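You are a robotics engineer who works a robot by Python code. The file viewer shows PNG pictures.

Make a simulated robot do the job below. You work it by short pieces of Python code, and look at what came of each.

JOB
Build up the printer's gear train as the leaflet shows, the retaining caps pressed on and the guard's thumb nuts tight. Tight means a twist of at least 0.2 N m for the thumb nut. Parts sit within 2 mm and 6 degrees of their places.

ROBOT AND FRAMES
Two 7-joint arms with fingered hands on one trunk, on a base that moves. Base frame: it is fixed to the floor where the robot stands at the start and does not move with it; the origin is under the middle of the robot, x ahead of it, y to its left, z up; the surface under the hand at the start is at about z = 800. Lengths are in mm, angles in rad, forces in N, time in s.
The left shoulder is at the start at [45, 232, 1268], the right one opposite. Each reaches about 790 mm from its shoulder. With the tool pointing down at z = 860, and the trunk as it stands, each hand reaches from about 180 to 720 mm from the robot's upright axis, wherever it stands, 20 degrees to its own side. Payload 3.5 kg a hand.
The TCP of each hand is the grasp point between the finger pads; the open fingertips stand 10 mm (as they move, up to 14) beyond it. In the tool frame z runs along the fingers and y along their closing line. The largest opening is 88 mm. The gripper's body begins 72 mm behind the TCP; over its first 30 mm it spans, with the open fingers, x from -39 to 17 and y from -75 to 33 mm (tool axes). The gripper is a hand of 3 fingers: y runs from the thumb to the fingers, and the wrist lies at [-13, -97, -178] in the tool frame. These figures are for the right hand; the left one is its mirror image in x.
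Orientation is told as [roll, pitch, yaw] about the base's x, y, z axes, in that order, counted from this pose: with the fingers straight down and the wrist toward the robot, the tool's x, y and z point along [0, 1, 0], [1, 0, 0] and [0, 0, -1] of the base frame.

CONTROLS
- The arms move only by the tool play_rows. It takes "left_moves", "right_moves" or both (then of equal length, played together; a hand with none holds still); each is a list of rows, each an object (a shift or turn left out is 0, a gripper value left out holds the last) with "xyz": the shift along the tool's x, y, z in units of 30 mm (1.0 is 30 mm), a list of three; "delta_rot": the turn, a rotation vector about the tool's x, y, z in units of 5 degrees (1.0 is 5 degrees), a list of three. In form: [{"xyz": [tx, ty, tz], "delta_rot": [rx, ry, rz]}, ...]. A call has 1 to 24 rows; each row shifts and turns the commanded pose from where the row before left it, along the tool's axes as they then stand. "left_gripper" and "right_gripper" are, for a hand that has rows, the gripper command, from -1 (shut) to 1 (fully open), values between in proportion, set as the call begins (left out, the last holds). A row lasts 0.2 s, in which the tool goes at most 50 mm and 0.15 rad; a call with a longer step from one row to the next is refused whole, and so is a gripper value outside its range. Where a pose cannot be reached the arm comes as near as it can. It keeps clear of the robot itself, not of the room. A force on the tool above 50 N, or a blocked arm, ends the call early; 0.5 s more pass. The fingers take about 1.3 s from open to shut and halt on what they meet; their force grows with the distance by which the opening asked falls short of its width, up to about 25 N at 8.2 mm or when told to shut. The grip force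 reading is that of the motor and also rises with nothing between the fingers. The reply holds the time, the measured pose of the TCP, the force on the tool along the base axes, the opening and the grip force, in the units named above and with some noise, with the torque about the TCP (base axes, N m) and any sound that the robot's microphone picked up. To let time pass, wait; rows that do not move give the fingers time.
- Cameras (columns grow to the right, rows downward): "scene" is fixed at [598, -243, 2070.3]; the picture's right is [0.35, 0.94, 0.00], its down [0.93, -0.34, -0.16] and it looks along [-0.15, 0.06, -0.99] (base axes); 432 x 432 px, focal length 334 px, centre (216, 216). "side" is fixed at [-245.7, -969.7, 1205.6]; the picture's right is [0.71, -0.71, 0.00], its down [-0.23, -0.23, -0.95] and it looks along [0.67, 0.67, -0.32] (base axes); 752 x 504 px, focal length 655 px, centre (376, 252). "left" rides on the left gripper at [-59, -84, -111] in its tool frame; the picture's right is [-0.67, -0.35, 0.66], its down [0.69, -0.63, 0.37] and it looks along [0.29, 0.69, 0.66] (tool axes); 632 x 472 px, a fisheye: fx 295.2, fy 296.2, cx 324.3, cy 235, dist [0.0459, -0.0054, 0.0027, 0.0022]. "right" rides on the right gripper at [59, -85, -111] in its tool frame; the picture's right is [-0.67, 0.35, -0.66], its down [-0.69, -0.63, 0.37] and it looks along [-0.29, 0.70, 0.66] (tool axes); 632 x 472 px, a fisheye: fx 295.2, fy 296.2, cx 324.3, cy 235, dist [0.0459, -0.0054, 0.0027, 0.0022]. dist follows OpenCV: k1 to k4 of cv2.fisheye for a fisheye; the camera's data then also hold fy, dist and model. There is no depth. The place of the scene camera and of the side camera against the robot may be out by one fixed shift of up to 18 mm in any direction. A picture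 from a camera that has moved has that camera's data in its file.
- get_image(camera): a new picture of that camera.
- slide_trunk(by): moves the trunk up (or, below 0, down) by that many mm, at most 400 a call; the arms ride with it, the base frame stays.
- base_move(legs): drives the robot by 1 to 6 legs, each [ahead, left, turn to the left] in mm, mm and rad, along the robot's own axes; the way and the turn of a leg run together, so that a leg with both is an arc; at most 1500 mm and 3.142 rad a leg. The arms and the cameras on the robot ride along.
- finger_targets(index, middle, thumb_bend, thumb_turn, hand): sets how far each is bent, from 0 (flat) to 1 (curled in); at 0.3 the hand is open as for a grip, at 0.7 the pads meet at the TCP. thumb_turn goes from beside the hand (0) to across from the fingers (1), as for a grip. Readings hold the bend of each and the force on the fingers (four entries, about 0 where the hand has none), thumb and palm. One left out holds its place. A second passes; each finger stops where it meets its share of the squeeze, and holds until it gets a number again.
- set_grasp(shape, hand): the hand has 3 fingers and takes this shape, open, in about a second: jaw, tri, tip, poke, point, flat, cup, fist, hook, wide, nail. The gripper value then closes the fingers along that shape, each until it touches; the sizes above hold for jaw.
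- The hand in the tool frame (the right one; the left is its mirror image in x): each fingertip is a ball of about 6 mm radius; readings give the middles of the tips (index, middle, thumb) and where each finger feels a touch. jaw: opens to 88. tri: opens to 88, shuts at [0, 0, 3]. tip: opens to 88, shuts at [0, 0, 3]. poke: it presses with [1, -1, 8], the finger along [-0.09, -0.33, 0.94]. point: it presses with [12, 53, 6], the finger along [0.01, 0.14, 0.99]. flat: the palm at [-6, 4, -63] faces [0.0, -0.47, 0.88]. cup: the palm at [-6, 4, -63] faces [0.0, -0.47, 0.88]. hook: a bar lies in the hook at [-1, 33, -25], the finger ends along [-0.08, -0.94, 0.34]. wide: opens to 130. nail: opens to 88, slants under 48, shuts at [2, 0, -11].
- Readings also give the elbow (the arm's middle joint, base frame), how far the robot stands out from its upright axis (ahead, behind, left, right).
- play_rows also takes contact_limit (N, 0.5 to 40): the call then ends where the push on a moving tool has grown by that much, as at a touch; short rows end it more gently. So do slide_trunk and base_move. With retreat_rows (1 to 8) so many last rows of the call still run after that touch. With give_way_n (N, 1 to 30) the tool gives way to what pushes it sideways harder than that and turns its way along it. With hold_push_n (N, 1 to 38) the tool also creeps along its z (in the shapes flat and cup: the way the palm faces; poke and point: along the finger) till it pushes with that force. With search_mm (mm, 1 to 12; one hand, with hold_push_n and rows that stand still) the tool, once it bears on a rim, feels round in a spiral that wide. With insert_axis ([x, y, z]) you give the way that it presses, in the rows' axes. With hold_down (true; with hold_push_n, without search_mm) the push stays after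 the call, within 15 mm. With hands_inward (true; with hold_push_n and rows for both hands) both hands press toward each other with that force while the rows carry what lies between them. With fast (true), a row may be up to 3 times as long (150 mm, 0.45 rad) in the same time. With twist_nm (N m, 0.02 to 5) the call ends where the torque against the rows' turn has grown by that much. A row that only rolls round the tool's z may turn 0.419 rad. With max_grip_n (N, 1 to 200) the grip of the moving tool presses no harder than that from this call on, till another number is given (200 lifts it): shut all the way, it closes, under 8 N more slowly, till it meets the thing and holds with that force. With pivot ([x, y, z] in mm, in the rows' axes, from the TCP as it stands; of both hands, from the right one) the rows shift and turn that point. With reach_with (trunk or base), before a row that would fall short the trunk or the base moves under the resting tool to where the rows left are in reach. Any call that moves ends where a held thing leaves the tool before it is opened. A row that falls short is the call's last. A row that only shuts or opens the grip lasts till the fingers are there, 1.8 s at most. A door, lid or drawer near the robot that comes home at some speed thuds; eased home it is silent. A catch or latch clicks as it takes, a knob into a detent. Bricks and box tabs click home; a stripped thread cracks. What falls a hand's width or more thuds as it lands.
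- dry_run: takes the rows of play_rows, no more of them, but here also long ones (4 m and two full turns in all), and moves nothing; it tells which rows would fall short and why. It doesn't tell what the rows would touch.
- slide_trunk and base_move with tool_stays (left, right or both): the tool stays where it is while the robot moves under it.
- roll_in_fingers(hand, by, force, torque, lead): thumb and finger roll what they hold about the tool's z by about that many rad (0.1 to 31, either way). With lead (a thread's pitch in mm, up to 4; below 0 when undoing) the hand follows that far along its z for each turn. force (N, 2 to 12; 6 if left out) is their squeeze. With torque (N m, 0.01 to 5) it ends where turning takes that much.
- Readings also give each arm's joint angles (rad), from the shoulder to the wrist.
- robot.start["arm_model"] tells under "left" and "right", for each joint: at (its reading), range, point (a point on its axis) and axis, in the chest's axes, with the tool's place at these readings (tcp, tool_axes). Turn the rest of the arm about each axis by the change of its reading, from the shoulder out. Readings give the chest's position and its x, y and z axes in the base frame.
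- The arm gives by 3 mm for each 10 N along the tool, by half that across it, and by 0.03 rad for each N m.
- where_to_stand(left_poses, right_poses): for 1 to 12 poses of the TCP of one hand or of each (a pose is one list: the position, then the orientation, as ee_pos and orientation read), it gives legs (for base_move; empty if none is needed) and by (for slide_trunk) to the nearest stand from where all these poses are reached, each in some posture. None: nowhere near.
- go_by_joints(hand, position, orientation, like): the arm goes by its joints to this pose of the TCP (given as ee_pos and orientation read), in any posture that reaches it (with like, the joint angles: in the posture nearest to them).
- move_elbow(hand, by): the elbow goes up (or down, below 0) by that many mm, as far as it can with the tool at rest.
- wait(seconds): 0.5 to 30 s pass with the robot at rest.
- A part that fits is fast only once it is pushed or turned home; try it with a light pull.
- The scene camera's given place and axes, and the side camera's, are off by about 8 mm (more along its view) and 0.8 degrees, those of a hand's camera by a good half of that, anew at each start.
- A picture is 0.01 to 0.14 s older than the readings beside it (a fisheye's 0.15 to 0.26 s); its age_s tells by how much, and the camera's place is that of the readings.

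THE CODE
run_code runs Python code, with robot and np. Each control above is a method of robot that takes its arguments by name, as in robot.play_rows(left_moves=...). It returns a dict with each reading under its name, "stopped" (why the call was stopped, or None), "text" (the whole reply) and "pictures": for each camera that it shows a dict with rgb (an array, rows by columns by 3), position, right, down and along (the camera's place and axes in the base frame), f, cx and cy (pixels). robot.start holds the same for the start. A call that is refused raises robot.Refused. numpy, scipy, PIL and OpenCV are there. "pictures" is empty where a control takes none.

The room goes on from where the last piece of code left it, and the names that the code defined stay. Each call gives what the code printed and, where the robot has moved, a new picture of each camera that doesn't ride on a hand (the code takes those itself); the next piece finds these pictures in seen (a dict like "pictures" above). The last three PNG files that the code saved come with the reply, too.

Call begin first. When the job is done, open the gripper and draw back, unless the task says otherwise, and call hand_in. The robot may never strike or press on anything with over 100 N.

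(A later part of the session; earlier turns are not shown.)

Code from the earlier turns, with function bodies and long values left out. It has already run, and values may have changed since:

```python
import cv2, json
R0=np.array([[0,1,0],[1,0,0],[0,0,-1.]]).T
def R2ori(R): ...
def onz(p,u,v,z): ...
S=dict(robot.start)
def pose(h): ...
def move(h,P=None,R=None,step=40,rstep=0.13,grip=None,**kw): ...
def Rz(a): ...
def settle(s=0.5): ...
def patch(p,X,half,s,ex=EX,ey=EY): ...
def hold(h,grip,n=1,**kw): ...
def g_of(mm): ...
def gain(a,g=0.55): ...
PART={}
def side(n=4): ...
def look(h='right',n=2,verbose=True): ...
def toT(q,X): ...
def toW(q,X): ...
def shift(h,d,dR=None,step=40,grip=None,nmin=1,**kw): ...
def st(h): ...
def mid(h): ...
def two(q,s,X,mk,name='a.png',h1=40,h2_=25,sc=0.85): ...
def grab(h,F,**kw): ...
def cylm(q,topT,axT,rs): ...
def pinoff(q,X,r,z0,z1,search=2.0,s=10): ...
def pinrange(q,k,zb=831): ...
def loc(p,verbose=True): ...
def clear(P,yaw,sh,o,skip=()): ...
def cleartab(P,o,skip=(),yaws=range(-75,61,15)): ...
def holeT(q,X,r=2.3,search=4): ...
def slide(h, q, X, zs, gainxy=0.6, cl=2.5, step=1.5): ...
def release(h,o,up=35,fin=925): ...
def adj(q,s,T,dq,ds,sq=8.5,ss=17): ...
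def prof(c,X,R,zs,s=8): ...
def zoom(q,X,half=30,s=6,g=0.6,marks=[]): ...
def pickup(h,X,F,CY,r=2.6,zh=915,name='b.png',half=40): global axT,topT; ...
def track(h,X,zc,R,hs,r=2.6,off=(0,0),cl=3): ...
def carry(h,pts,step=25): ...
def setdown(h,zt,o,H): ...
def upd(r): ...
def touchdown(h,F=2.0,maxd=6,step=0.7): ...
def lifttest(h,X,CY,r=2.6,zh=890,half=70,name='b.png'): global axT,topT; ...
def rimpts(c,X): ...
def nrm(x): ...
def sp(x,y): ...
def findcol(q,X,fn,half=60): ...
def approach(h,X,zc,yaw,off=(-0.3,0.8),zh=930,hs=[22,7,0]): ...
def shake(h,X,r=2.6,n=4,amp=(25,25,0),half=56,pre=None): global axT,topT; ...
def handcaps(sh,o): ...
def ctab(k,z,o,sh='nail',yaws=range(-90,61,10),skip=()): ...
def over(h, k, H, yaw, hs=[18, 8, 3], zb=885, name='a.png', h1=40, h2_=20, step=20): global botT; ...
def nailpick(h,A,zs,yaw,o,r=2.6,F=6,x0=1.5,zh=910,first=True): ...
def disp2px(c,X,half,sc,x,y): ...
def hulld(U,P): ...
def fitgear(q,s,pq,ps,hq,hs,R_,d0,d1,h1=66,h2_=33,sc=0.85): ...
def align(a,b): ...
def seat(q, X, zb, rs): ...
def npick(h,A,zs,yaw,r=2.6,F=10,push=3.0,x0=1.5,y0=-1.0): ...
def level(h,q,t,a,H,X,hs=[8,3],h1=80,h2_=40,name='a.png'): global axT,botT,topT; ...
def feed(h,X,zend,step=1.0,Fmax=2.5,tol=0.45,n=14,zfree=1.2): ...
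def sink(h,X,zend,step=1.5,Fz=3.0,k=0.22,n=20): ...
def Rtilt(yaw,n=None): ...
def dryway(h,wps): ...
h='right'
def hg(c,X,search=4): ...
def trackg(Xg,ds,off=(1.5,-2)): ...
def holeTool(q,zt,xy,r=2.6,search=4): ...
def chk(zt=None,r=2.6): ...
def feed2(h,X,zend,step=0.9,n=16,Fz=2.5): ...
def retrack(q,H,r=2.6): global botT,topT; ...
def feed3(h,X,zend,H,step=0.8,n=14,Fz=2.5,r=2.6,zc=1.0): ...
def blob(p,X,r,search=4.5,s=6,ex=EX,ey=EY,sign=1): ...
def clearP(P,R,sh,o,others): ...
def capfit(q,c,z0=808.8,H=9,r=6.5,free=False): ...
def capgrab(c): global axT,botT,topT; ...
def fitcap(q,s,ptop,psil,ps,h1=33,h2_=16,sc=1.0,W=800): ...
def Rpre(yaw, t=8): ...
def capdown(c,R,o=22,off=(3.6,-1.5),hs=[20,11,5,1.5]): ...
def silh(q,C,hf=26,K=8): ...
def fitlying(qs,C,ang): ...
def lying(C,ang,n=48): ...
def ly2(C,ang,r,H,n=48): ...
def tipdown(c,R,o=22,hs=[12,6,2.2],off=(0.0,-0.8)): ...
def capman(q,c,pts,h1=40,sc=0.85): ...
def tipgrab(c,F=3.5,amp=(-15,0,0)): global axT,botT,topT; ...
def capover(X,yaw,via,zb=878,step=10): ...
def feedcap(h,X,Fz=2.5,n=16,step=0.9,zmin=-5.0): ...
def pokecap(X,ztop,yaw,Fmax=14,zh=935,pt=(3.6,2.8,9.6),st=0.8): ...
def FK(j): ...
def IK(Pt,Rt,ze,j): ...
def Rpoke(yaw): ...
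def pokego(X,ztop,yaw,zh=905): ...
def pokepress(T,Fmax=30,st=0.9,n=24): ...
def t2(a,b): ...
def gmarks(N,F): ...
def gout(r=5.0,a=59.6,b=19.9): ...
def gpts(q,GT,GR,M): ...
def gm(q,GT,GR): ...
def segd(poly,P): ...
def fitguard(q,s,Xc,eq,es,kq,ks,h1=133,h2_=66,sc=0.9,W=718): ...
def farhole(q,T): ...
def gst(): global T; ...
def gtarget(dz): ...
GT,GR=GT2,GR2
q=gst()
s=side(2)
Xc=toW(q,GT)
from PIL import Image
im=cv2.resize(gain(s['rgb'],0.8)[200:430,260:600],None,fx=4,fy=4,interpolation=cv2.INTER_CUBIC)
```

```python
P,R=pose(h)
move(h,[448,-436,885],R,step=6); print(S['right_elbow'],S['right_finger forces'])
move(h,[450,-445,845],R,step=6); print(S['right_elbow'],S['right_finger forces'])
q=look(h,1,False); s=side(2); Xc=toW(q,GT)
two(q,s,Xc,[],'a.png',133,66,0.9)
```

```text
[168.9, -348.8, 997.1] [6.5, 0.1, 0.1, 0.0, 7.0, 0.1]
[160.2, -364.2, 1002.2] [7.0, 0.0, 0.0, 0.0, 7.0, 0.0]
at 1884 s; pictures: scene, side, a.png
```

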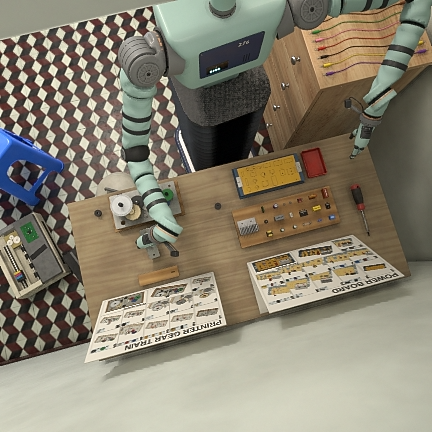

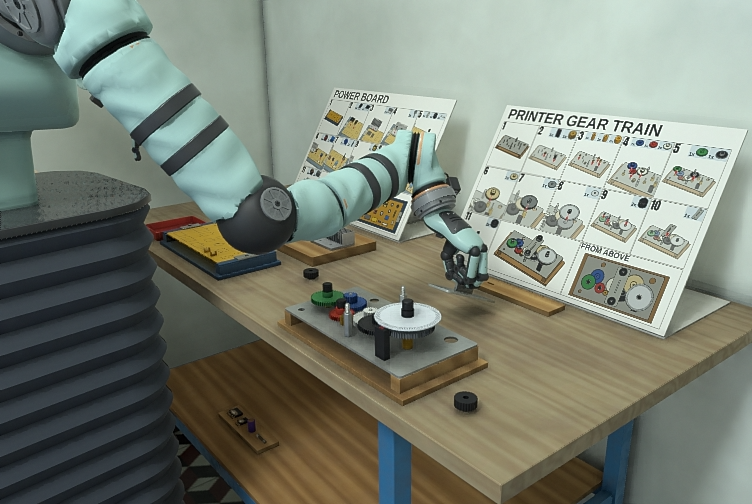

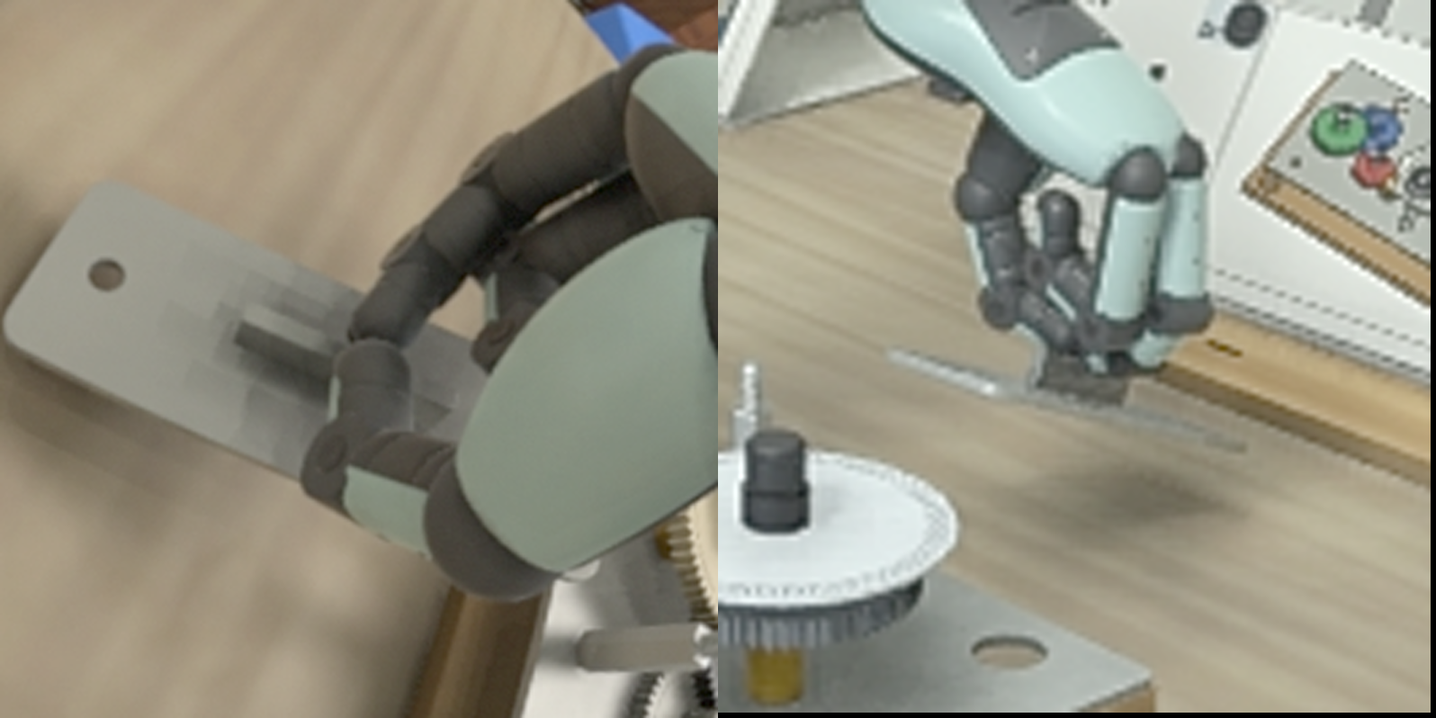

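```python
move(h,[450,-445,822],R,step=4); print(S['right_elbow'],S['right_finger forces'],S['right_wrist_force'])
r=move(h,[450,-445,809],R,step=2,contact_limit=4); settle(); print(pose(h)[0],S['right_elbow'],S['right_finger forces'],S['right_mean force'],S['right_fingertips'])
q=look(h,1,True); s=side(2); Xc=toW(q,GT)
two(q,s,Xc,[],'a.png',133,66,0.9)
```

```text
[162.9, -361.8, 1001.0] [6.6, 0.0, 0.0, 0.1, 6.8, 0.0] [-0.4, -0.4, -0.4]
STOP stopped in row 5 (right hand): the held thing left the tool; the commanded pose is now the measured one
[ 450.6 -445.1  815. ] [167.1, -360.9, 1000.3] [0.0, 0.1, 0.0, 0.0, 0.1, 0.0] [0.18, -0.12, 0.36] [[3.1, 2.7, -10.1], [-6.4, -1.3, -49.3], [1.9, -6.0, -11.4]]
loc n 4 [] pins [] [] d [ 0.24  2.11  0.11 -0.02 -0.1   0.3 ]
  tcp vis [ 449.89 -442.73  815.17] [ -0.4   -0.31 -98.85] read [ 450.5 -445.1  815. ]
at 1888 s; pictures: scene, side, a.png
```

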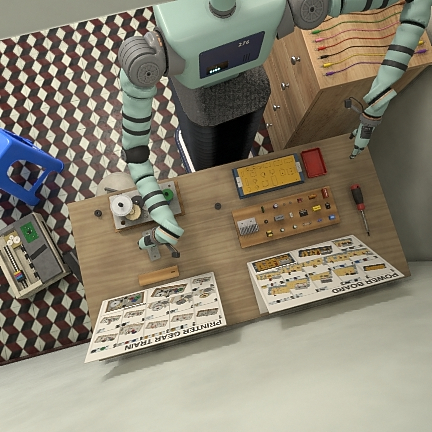

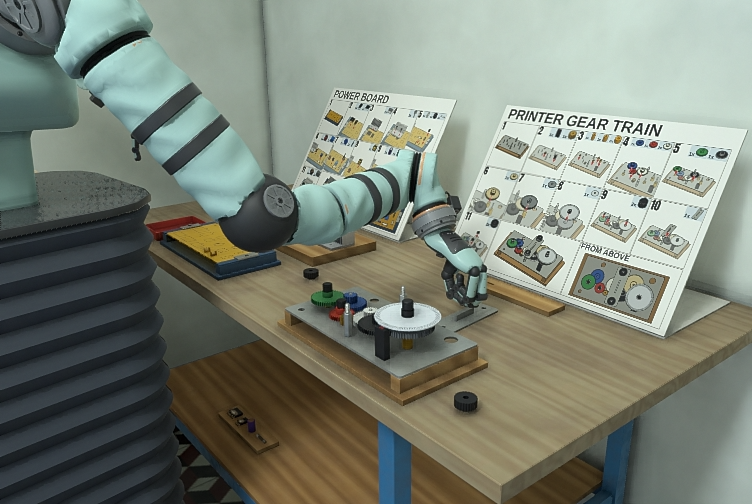

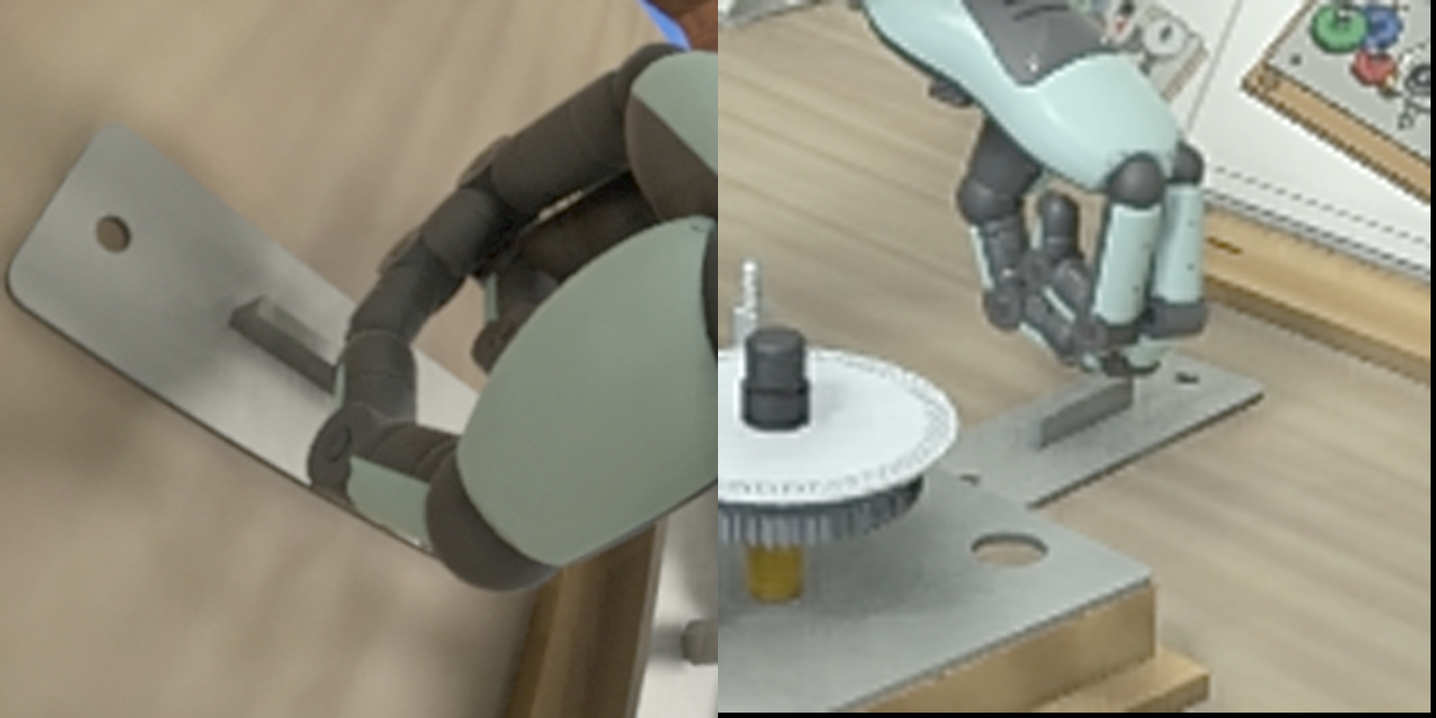

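```python
shift(h,[0,0,14],step=8)
for o in (46,40):
    hold(h,g_of(o),3,max_grip_n=10); settle(1.0); print(o,S['right_opening'],S['right_fingertips'])
q=look(h,2,True); s=side(3)
Xc=np.array([450,-443,802.4])
two(q,s,Xc,[],'a.png',133,66,0.9)
```

```text
46 47.7 [[-0.7, 28.2, -10.5], [-6.6, -3.1, -39.4], [-0.4, -29.6, -11.1]]
40 40.4 [[0.6, 25.6, -11.1], [-6.8, -3.4, -38.9], [-0.2, -26.2, -11.8]]
loc n 5 [] pins [] [] d [-0.63  1.37 -0.21  0.43  0.32 -0.53]
  tcp vis [ 449.76 -443.77  829.37] [ -0.41  -0.31 -98.84] read [ 451.1 -445.2  828.6]
at 1894 s; pictures: scene, side, a.png
```

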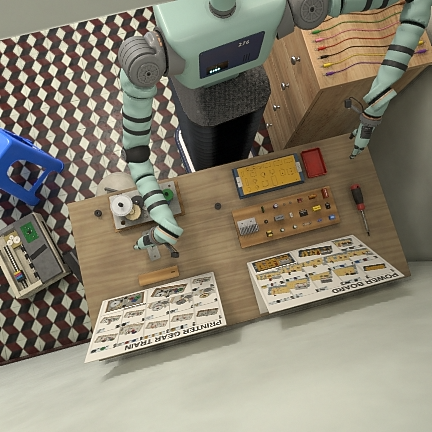

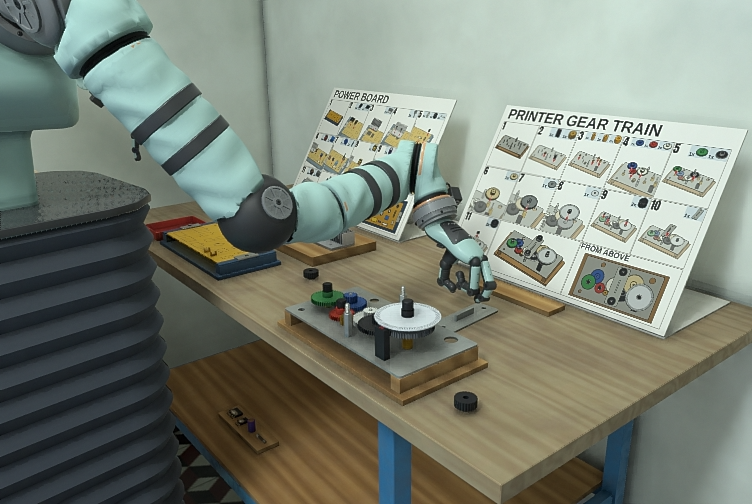

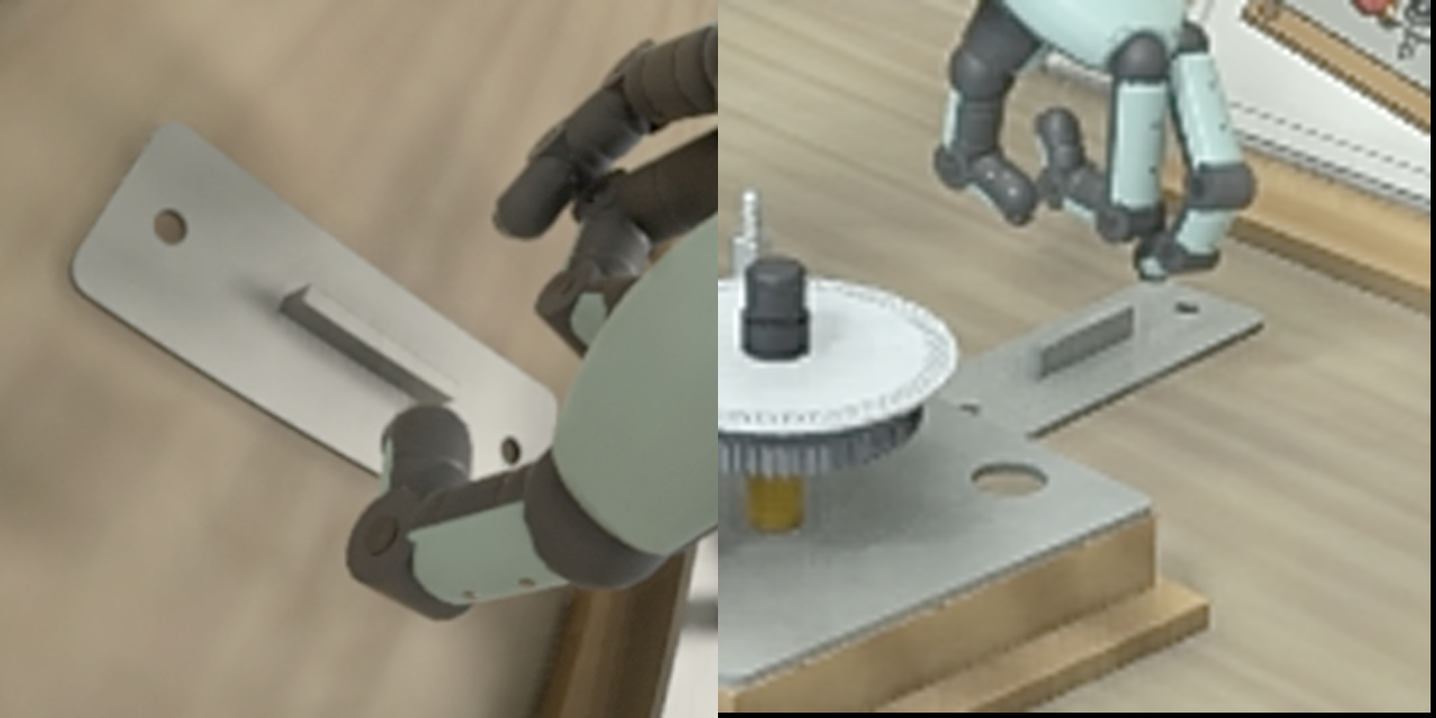

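```python
def d2w(c,Xc,half,x,y,z,sc=0.9): return onz(c,*disp2px(c,Xc,half,sc,x,y),z)
A=d2w(q,Xc,133,170,226,802.4); B=d2w(q,Xc,133,511,450,802.4)
A2=blob(q,A,3.2,3)[2]; B2=blob(q,B,3.2,3)[2]
print(A,B,A2,B2,np.linalg.norm(A-B),np.linalg.norm(A2-B2))
print('side',d2w(s,Xc,66,1187-718,307,802.4),d2w(s,Xc,66,969-718,408,802.4))
Gc=(A+B)/2; gd=(A-B)/np.linalg.norm(A-B); ga=np.degrees(np.arctan2(gd[1],gd[0])); print(Gc,ga)
gn=np.array([-gd[1],gd[0],0])
for xy in [(100,307),(200,370),(300,427),(370,468),(230,157),(330,228),(430,300),(530,372),(120,180)]:
    X=d2w(q,Xc,133,*xy,802.4); print(xy,((X-Gc)@gd).round(1),((X-Gc)@gn).round(1))
for xy in [(309,285),(302,296),(460,385),(452,396)]:
    X=d2w(q,Xc,133,*xy,810.4); print('rib',xy,((X-Gc)@gd).round(1),((X-Gc)@gn).round(1))
im=patch(q,Gc,70,6,gd,-gn); Image.fromarray(gain(im.astype(np.uint8),0.9)).save('a.png')
```

```text
[ 497.07 -445.12  802.4 ] [ 404.48 -443.13  802.4 ] [ 496.58 -445.44  802.4 ] [ 404.63 -443.49  802.4 ] 92.61618405729898 91.97423493638416
side [ 497.5  -445.17  802.4 ] [ 405.65 -442.81  802.4 ]
[ 450.78 -444.13  802.4 ] -1.2345129560472086
(100, 307) 50.0 20.9
(200, 370) 28.7 20.6
(300, 427) 6.1 20.0
(370, 468) -11.5 20.2
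(230, 157) 42.9 -20.5
(330, 228) 16.8 -21.3
(430, 300) -12.5 -21.4
(530, 372) -46.4 -21.1
(120, 180) 58.8 -1.6
rib (309, 285) 19.2 -2.4
rib (302, 296) 19.6 0.4
rib (460, 385) -21.2 -2.7
rib (452, 396) -20.0 0.6
at 1894 s; pictures: a.png
```

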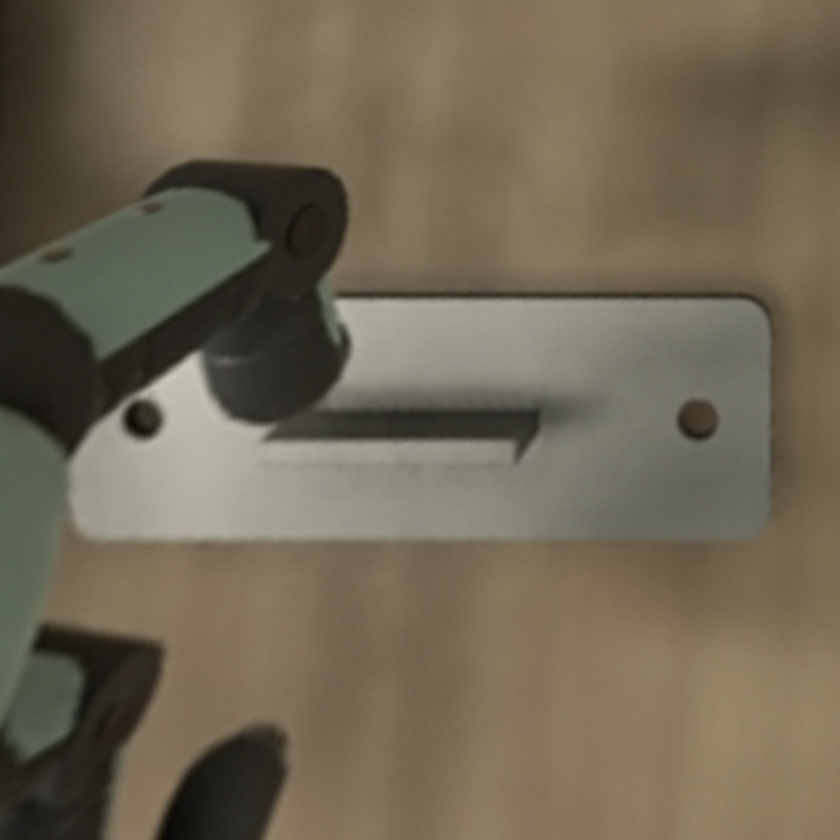

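```python
hold(h,g_of(47),3); settle(1.0); print(S['right_opening'],S['right_fingertips'])
Rg=Rz(ga-90)@R0
def gfind(q,A,B):
    a=blob(q,A,3.2,4); return a[2]
off=q['Pv']-q['P']
for z in (812,802):
    tp=np.array(S['right_fingertips']); mid=(tp[0]+tp[2])/2
    Pt=np.r_[Gc[:2],z]-Rg@np.r_[mid[:2],0]-off
    move(h,Pt,Rg,step=8); q=look(h,2,True); off=q['Pv']-q['P']
    A3=gfind(q,A,B); print('A',A3,'in tool',toT(q,A3),'Gc in tool',toT(q,Gc+A3-A2),S['right_elbow'])
s=side(2)
two(q,s,Gc,[],'a.png',133,66,0.9)
```

```text
46.7 [[1.5, 29.7, -11.4], [-6.8, -3.4, -38.9], [0.4, -30.1, -11.1]]
loc n 5 [] pins [] [] d [ 0.22  0.97  0.63 -0.31 -0.25  0.04]
  tcp vis [ 449.01 -443.63  812.17] [ -0.09   0.02 -91.31] read [ 448.5 -445.   811.9]
A [ 496.77 -445.79  802.4 ] in tool [47.81  1.06  9.69] Gc in tool [1.99 0.79 9.76] [154.0, -376.6, 1002.3]
loc n 5 [] pins [] [] d [-0.8   1.65 -0.58  0.2   0.46 -0.27]
  tcp vis [ 450.5  -444.29  801.85] [ -0.1    0.03 -91.29] read [ 451.8 -445.2  802.7]
A [ 496.51 -445.96  802.4 ] in tool [46.04  0.63 -0.63] Gc in tool [ 0.21  0.35 -0.55] [153.9, -373.0, 1000.6]
at 1898 s; pictures: scene, side, a.png
```

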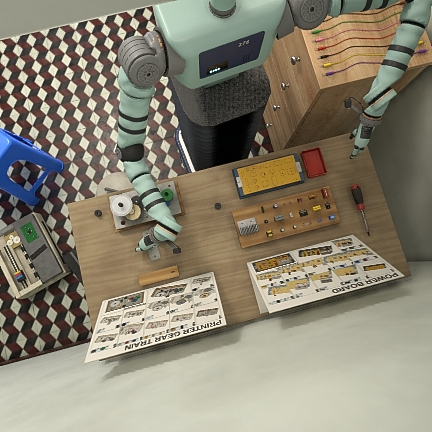

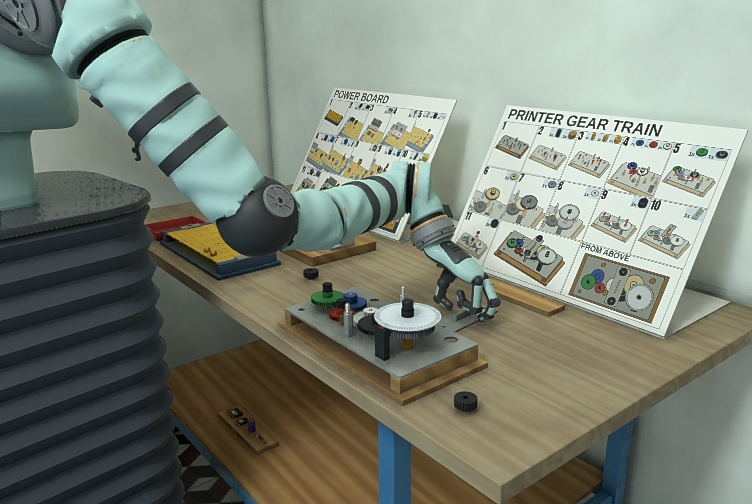

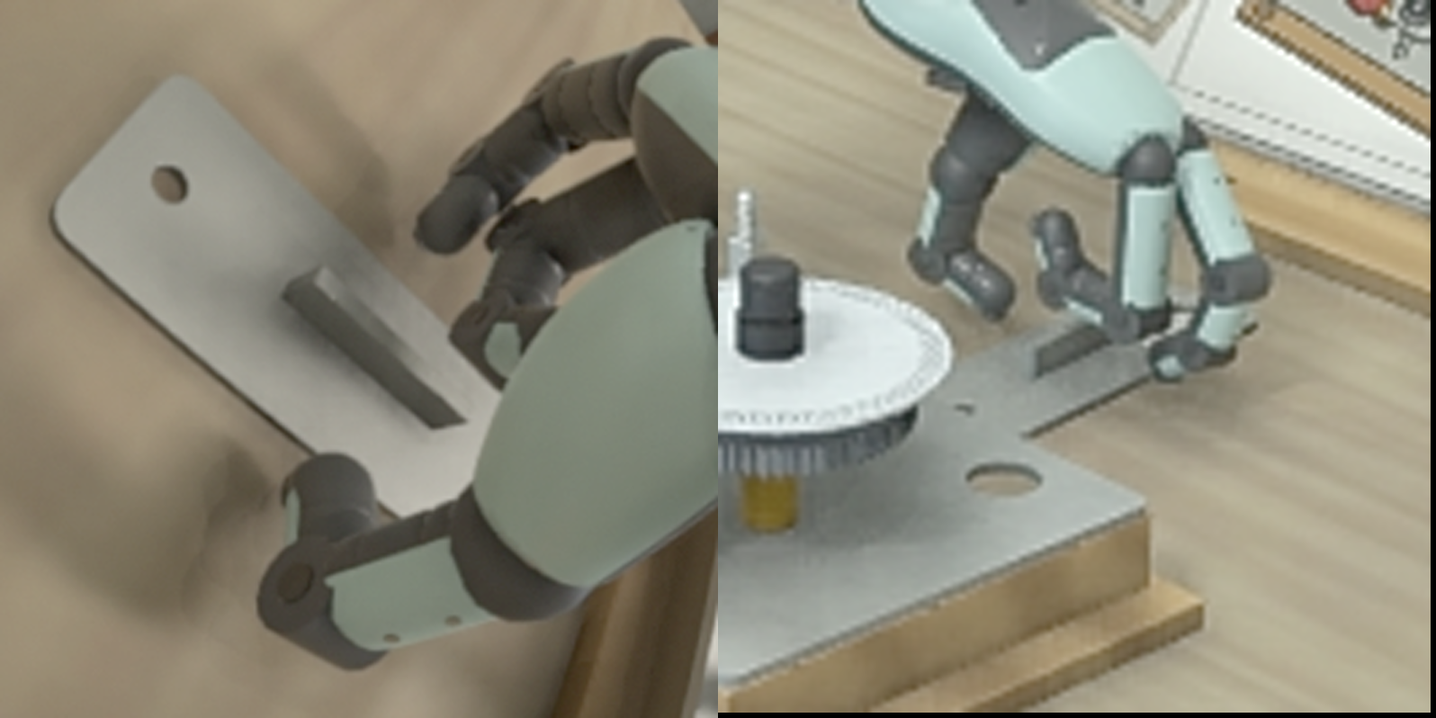

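```python
shift(h,[0,0,-3]); settle(); print(S['right_ee_pos'],S['right_mean force'])
touchdown(h,1.8,7)
hold(h,-1,3,max_grip_n=8,hold_push_n=3); settle(1.0); print(S[h+'_opening'],S[h+'_fingertips'],S[h+'_finger forces'],S[h+'_touch'],S[h+'_mean force'],S['right_ee_pos'])
q=look(h,1,True); s=side(2)
two(q,s,Gc,[],'a.png',100,40,0.88)
```

```text
[451.7, -445.9, 799.0] [0.05, 0.22, -0.02]
   z [451.7, -445.9, 799.0] [0.12, -0.3, 0.43] [0.1, 0.0, 0.1, 0.0, 0.1, 0.0] None
   z [451.5, -445.7, 798.1] [0.37, -0.41, 0.02] [0.0, 0.1, 0.1, 0.0, 0.0, 0.0] None
   z [451.1, -446.0, 797.7] [-0.04, 0.25, -0.62] [0.0, 0.1, 0.0, 0.0, 0.0, 0.0] None
   z [451.1, -445.9, 797.7] [-0.08, -0.31, -0.43] [0.0, 0.2, 0.0, 0.0, 0.0, 0.1] None
   z [451.6, -446.0, 795.8] [0.21, 0.07, 2.67] [0.4, 0.0, 0.1, 0.1, 2.6, 0.0] [[3.8, 27.7, -4.0], None, [-1.7, -25.5, -4.2]]
35.8 [[1.1, 23.0, -10.8], [-7.1, -3.0, -45.7], [0.9, -24.6, -11.3]] [5.5, 0.0, 0.1, 0.0, 5.5, 0.1] [[-0.1, 20.1, -6.6], None, [-0.4, -20.0, -6.3]] [0.13, -0.46, 2.06] [451.0, -445.8, 795.9]
loc n 1 [] pins [] [] d [ 0.29  0.29 -0.97  0.95  0.11  0.41]
  tcp vis [ 450.8  -446.34  794.96] [ -0.02  -0.02 -91.27] read [ 451.  -445.8  795.9]
at 1907 s; pictures: scene, side, a.png
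```

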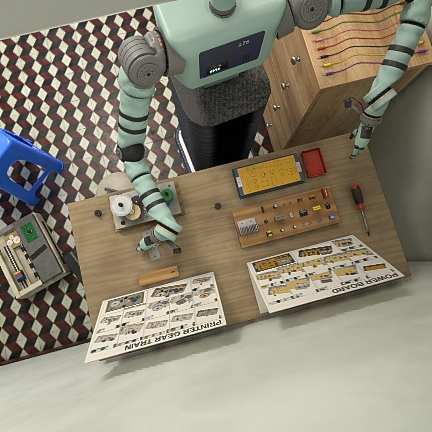

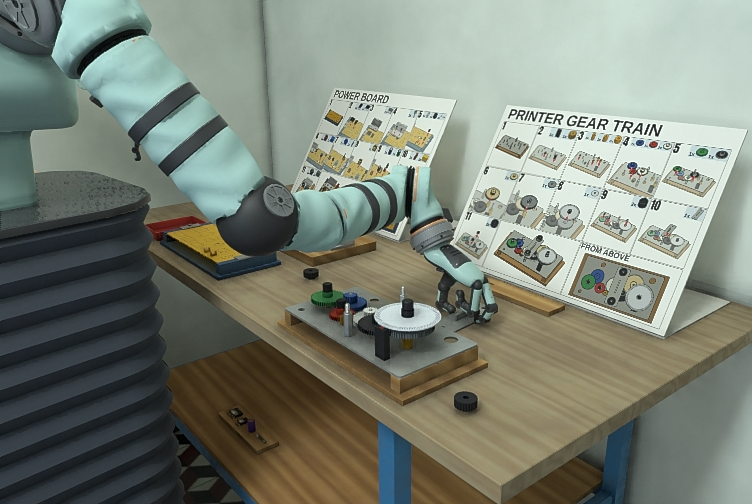

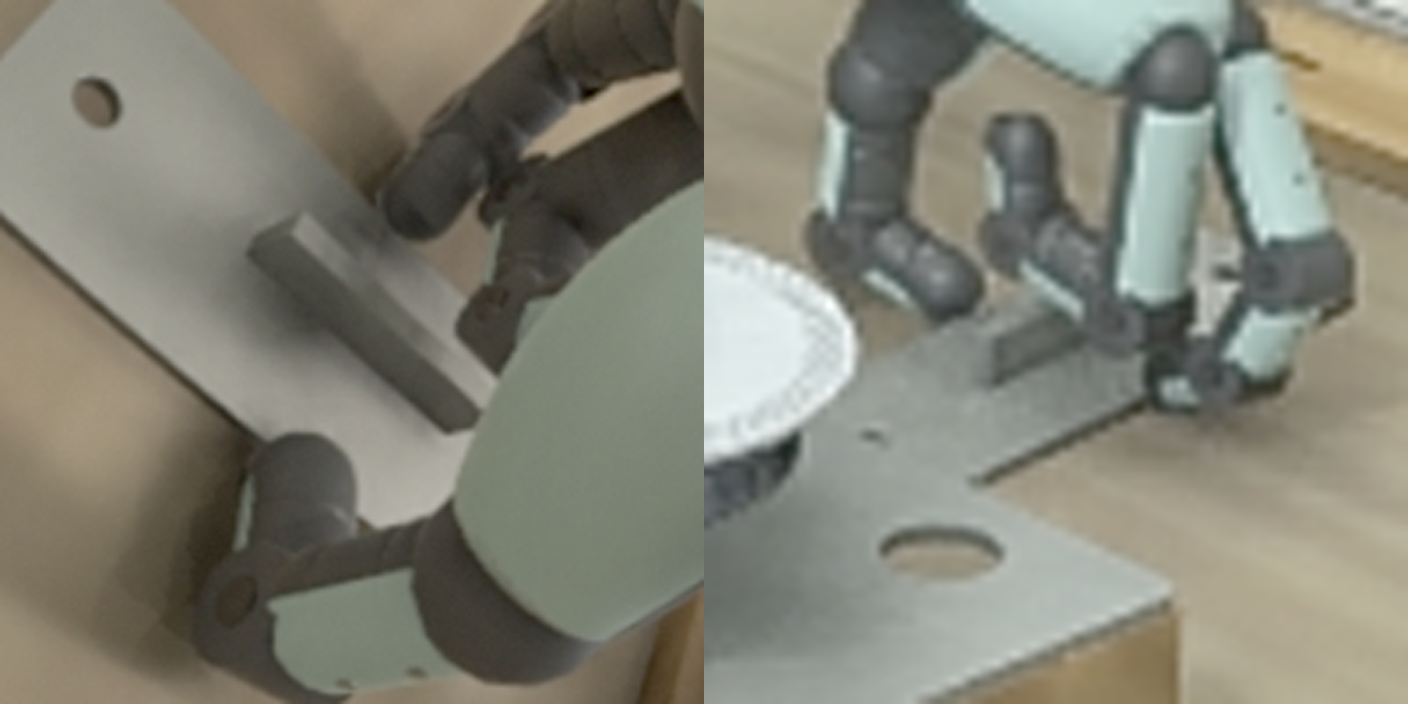

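```python
T=toT(q,gfind(q,A,B)); print(T)
shift(h,[0,0,8],step=4); q=gst(); print(S['right_touch'])
s=side(2)
two(q,s,toW(q,[0,0,-6.4]),[],'a.png',133,66,0.9)
```

```text
[46.21  0.1  -7.46]
1908.2 [46.99 -4.52 -7.46] [7.5, 0.1, 0.1, 0.0, 7.5, 0.1] [[0.7, 22.5, -9.7], [-7.1, -2.1, -48.7], [0.9, -24.6, -11.3]] -0.72
[[-2.4, 18.9, -4.9], None, [-2.7, -20.6, -4.2]]
at 1908 s; pictures: scene, side, a.png
```

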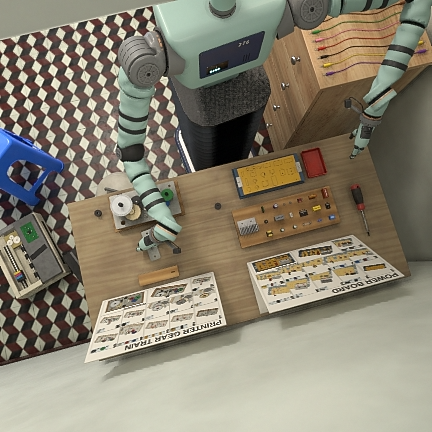

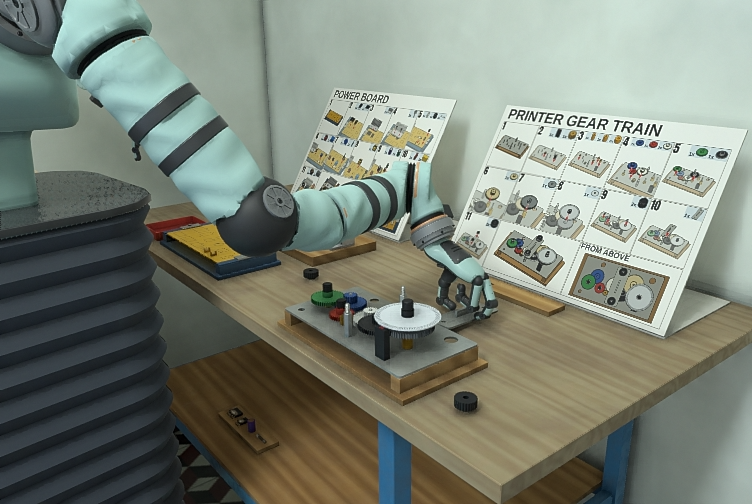

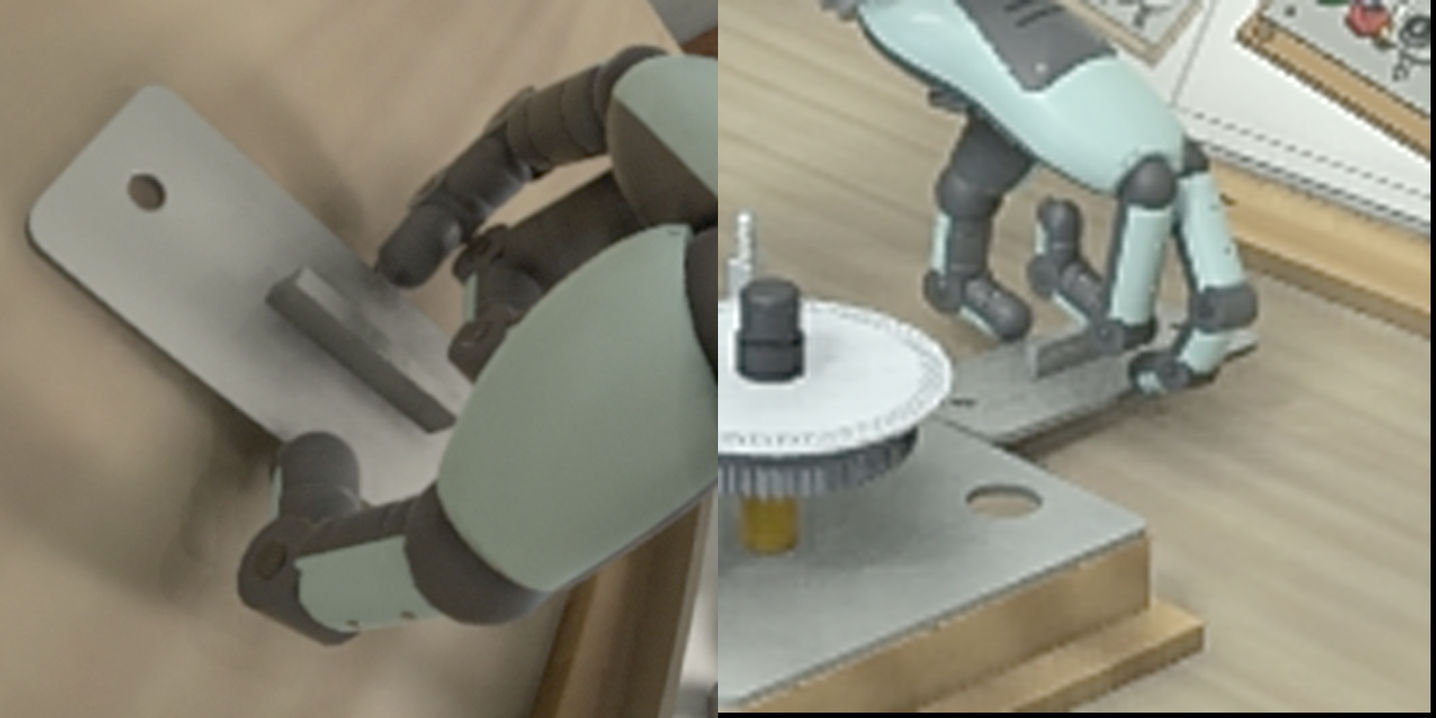

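```python
shift(h,[0,0,6],step=3); q=gst(); print(S['right_touch'],S['right_ee_pos'])
print('far hole if on table',blob(q,A2,3.2,5))
s=side(2)
two(q,s,toW(q,[0,0,-6.4]),[],'a.png',133,66,0.9)
```

```text
1909.5 [47.15 -5.3  -7.46] [7.6, 0.0, 0.0, 0.0, 7.5, 0.1] [[0.7, 22.5, -9.7], [-6.7, -1.4, -49.2], [0.9, -24.6, -11.3]] -0.87
[[-2.9, 19.2, -5.1], None, [-2.1, -20.6, -4.7]] [451.1, -446.3, 808.8]
far hole if on table (array([249.59, 235.5 ]), np.float32(67.749695), array([ 495.59, -450.23,  802.4 ]))
at 1909 s; pictures: scene, side, a.png
```

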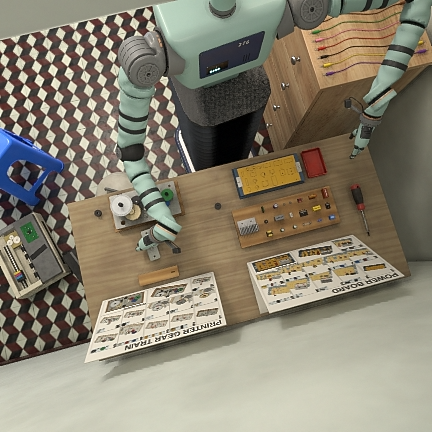

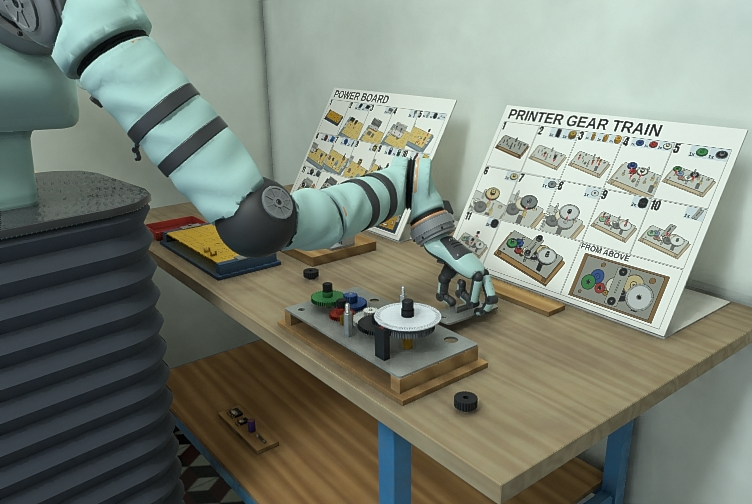

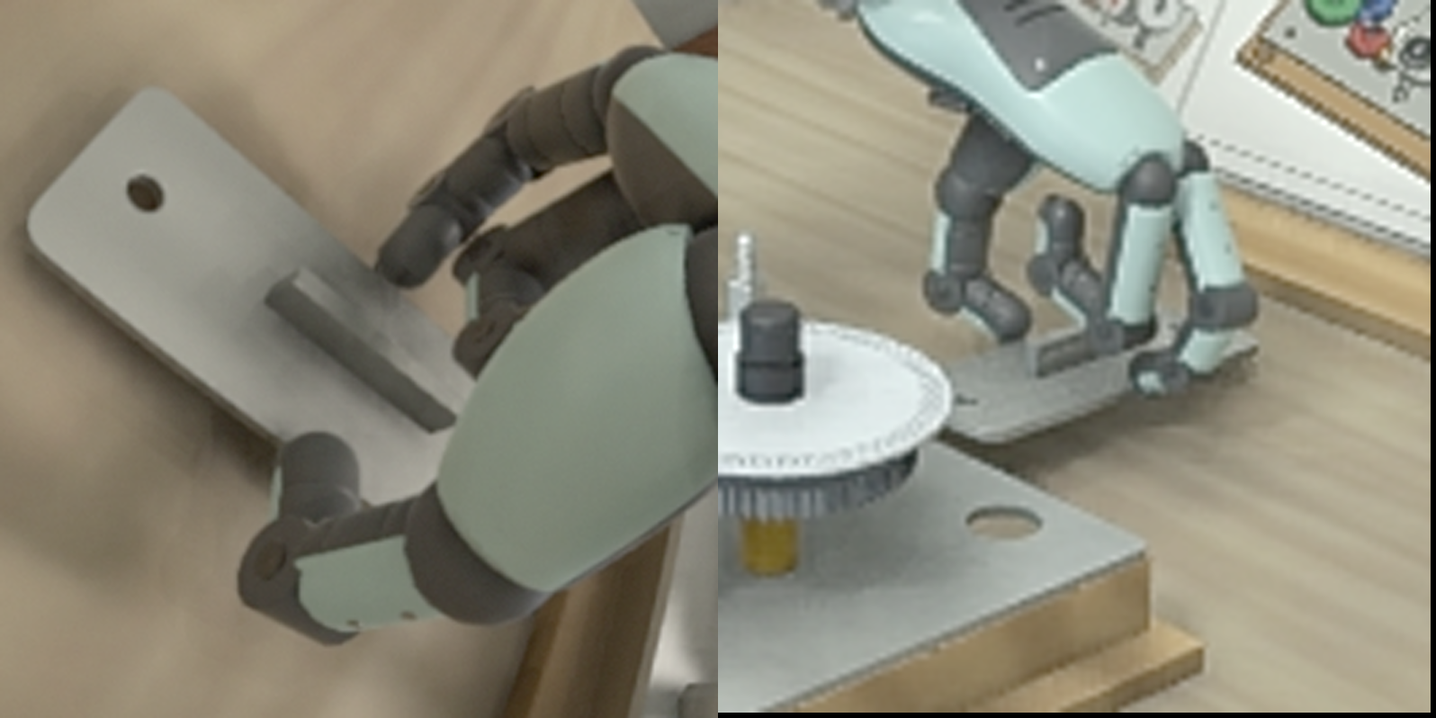

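```python
for d in ([0,25,0],[0,-25,6],[15,0,-6],[-15,0,0],[0,-30,0],[0,30,0]):
    shift(h,d,step=14); q=gst(); print('    ',S['right_touch'],S['right_elbow'])
s=side(2)
two(q,s,toW(q,[0,0,-6.4]),[],'a.png',133,66,0.9)
```

```text
1910.8 [47.21 -6.69 -7.46] [7.4, 0.0, 0.0, 0.0, 7.3, 0.0] [[0.7, 22.5, -9.7], [-6.7, -1.4, -49.2], [0.9, -24.6, -11.3]] -1.21
     [[-3.4, 18.6, -5.1], None, [-3.1, -21.1, -3.5]] [150.6, -357.6, 991.1]
1912.0 [47.23 -8.1  -7.46] [7.5, 0.1, 0.0, 0.1, 7.5, 0.0] [[0.7, 22.5, -9.7], [-6.7, -1.4, -49.2], [0.9, -24.6, -11.3]] -0.96
     [[-3.3, 18.6, -4.1], None, [-3.6, -21.0, -3.7]] [153.8, -373.6, 999.9]
1913.5 [47.2  -8.06 -7.46] [7.3, 0.0, 0.0, 0.0, 7.4, 0.0] [[0.7, 22.5, -9.7], [-6.7, -1.4, -49.2], [0.9, -24.6, -11.3]] -1.2
     [[-3.2, 19.2, -5.6], None, [-3.4, -20.4, -4.1]] [169.5, -372.7, 1004.8]
1914.9 [47.18 -7.76 -7.46] [7.4, 0.0, 0.1, 0.0, 7.4, 0.0] [[0.7, 22.5, -9.7], [-6.7, -1.4, -49.2], [0.9, -24.6, -11.3]] -0.86
     [[-3.2, 18.7, -4.2], None, [-3.0, -20.7, -4.2]] [154.2, -373.4, 1000.2]
1916.3 [47.18 -8.18 -7.46] [7.4, 0.0, 0.0, 0.0, 7.4, 0.1] [[0.7, 22.5, -9.7], [-6.7, -1.4, -49.2], [0.9, -24.6, -11.3]] -0.87
     [[-4.0, 18.9, -5.3], None, [-2.6, -20.8, -3.4]] [157.7, -387.3, 1009.1]
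1917.8 [47.21 -8.15 -7.46] [7.5, 0.1, 0.0, 0.0, 7.5, 0.0] [[0.7, 22.5, -9.7], [-6.7, -1.4, -49.2], [0.9, -24.6, -11.3]] -0.86
     [[-2.1, 18.7, -5.0], None, [-3.3, -21.0, -4.7]] [151.7, -376.1, 1003.5]
at 1918 s; pictures: scene, side, a.png
```

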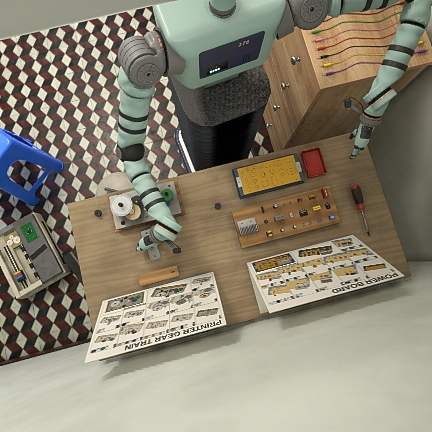

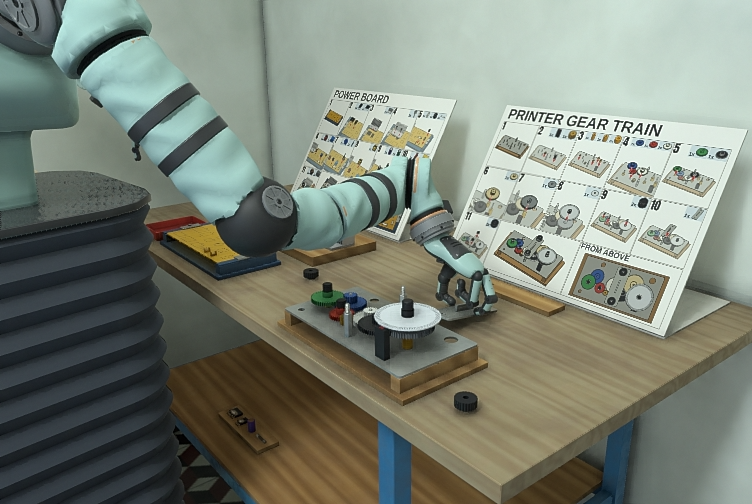

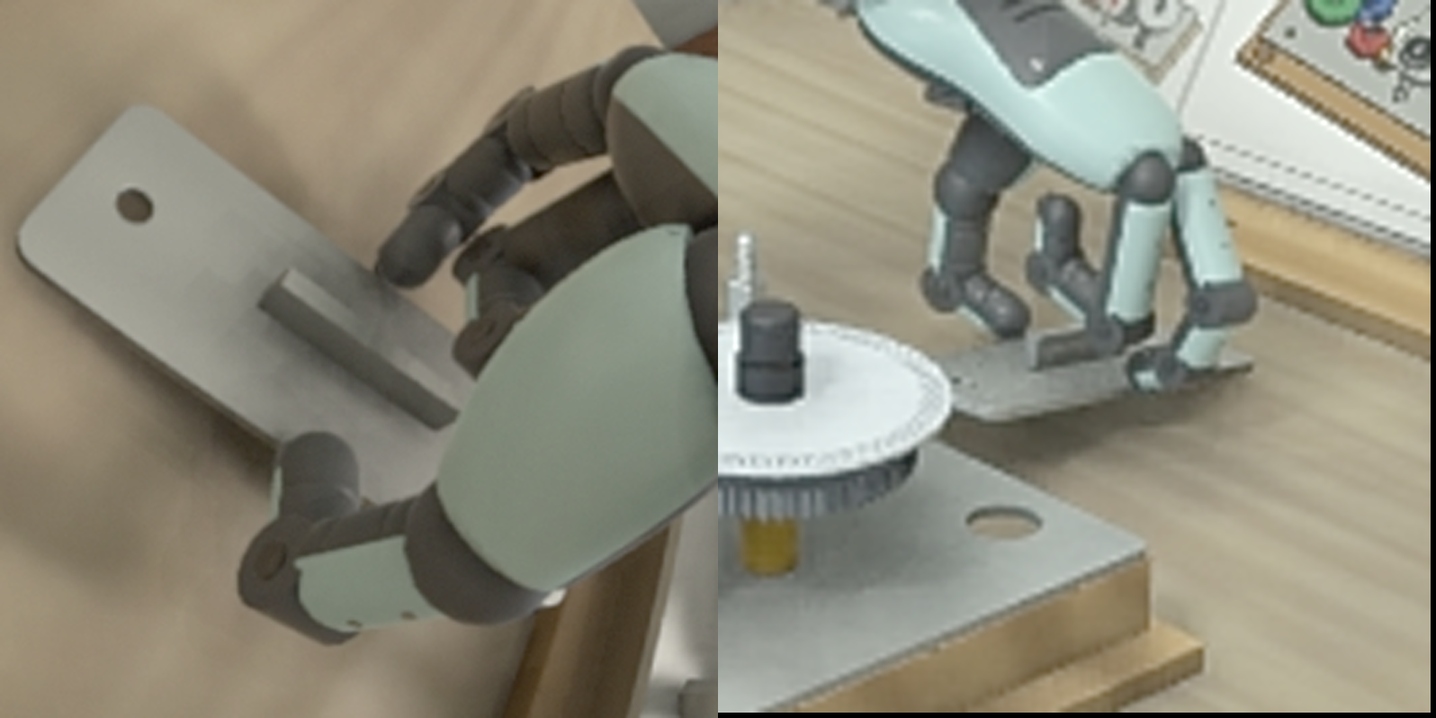

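```python
shift(h,[0,0,-10],step=2); settle(); print(S['right_ee_pos'],S['right_mean force'])
touchdown(h,1.5,6,1.0)
hold(h,g_of(47),4); settle(1.0); print(S['right_opening'],S['right_fingertips'],S['right_touch'],S['right_mean force'])
q=look(h,2,True); b=blob(q,A2,3.2,6); print(b,toT(q,b[2]))
im=patch(q,np.r_[b[2][:2]-46.2*gd[:2],802.4],70,6,q['Rv'][:,0],q['Rv'][:,1]); Image.fromarray(gain(im.astype(np.uint8),0.9)).save('a.png')
```

```text
[451.8, -444.4, 799.0] [-0.05, -0.09, -1.06]
   z [451.1, -445.3, 798.1] [-0.1, 0.2, -0.66] [8.0, 0.1, 0.0, 0.0, 7.3, 0.0] [[-2.5, 18.3, -5.2], None, [-3.0, -20.6, -5.3]]
   z [450.8, -445.5, 798.0] [0.48, -0.04, 0.7] [8.4, 0.0, 0.0, 0.0, 7.8, 0.1] [[-2.3, 18.6, -5.6], None, [-2.2, -21.9, -4.7]]
   z [450.6, -445.5, 797.9] [0.27, 0.56, 3.1] [9.6, 0.0, 0.0, 0.1, 8.9, 0.0] [[-1.4, 18.7, -4.6], None, [-2.2, -21.4, -4.9]]
46.7 [[0.2, 29.1, -11.4], [-6.7, -3.1, -40.0], [1.8, -30.3, -11.3]] [None, None, [-2.4, -26.9, -3.8]] [-0.4, 0.42, 1.73]
loc n 1 [] pins [] [] d [-0.49  0.07 -0.82  0.77  0.34 -0.49]
  tcp vis [ 450.04 -445.52  795.85] [ -0.02   0.04 -91.28] read [ 450.2 -445.1  797.1]
(array([254.76, 230.33]), np.float32(46.3999), array([ 496.71, -445.75,  802.4 ])) [46.66 -0.81 -6.57]
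at 1926 s; pictures: scene, side, a.png
```

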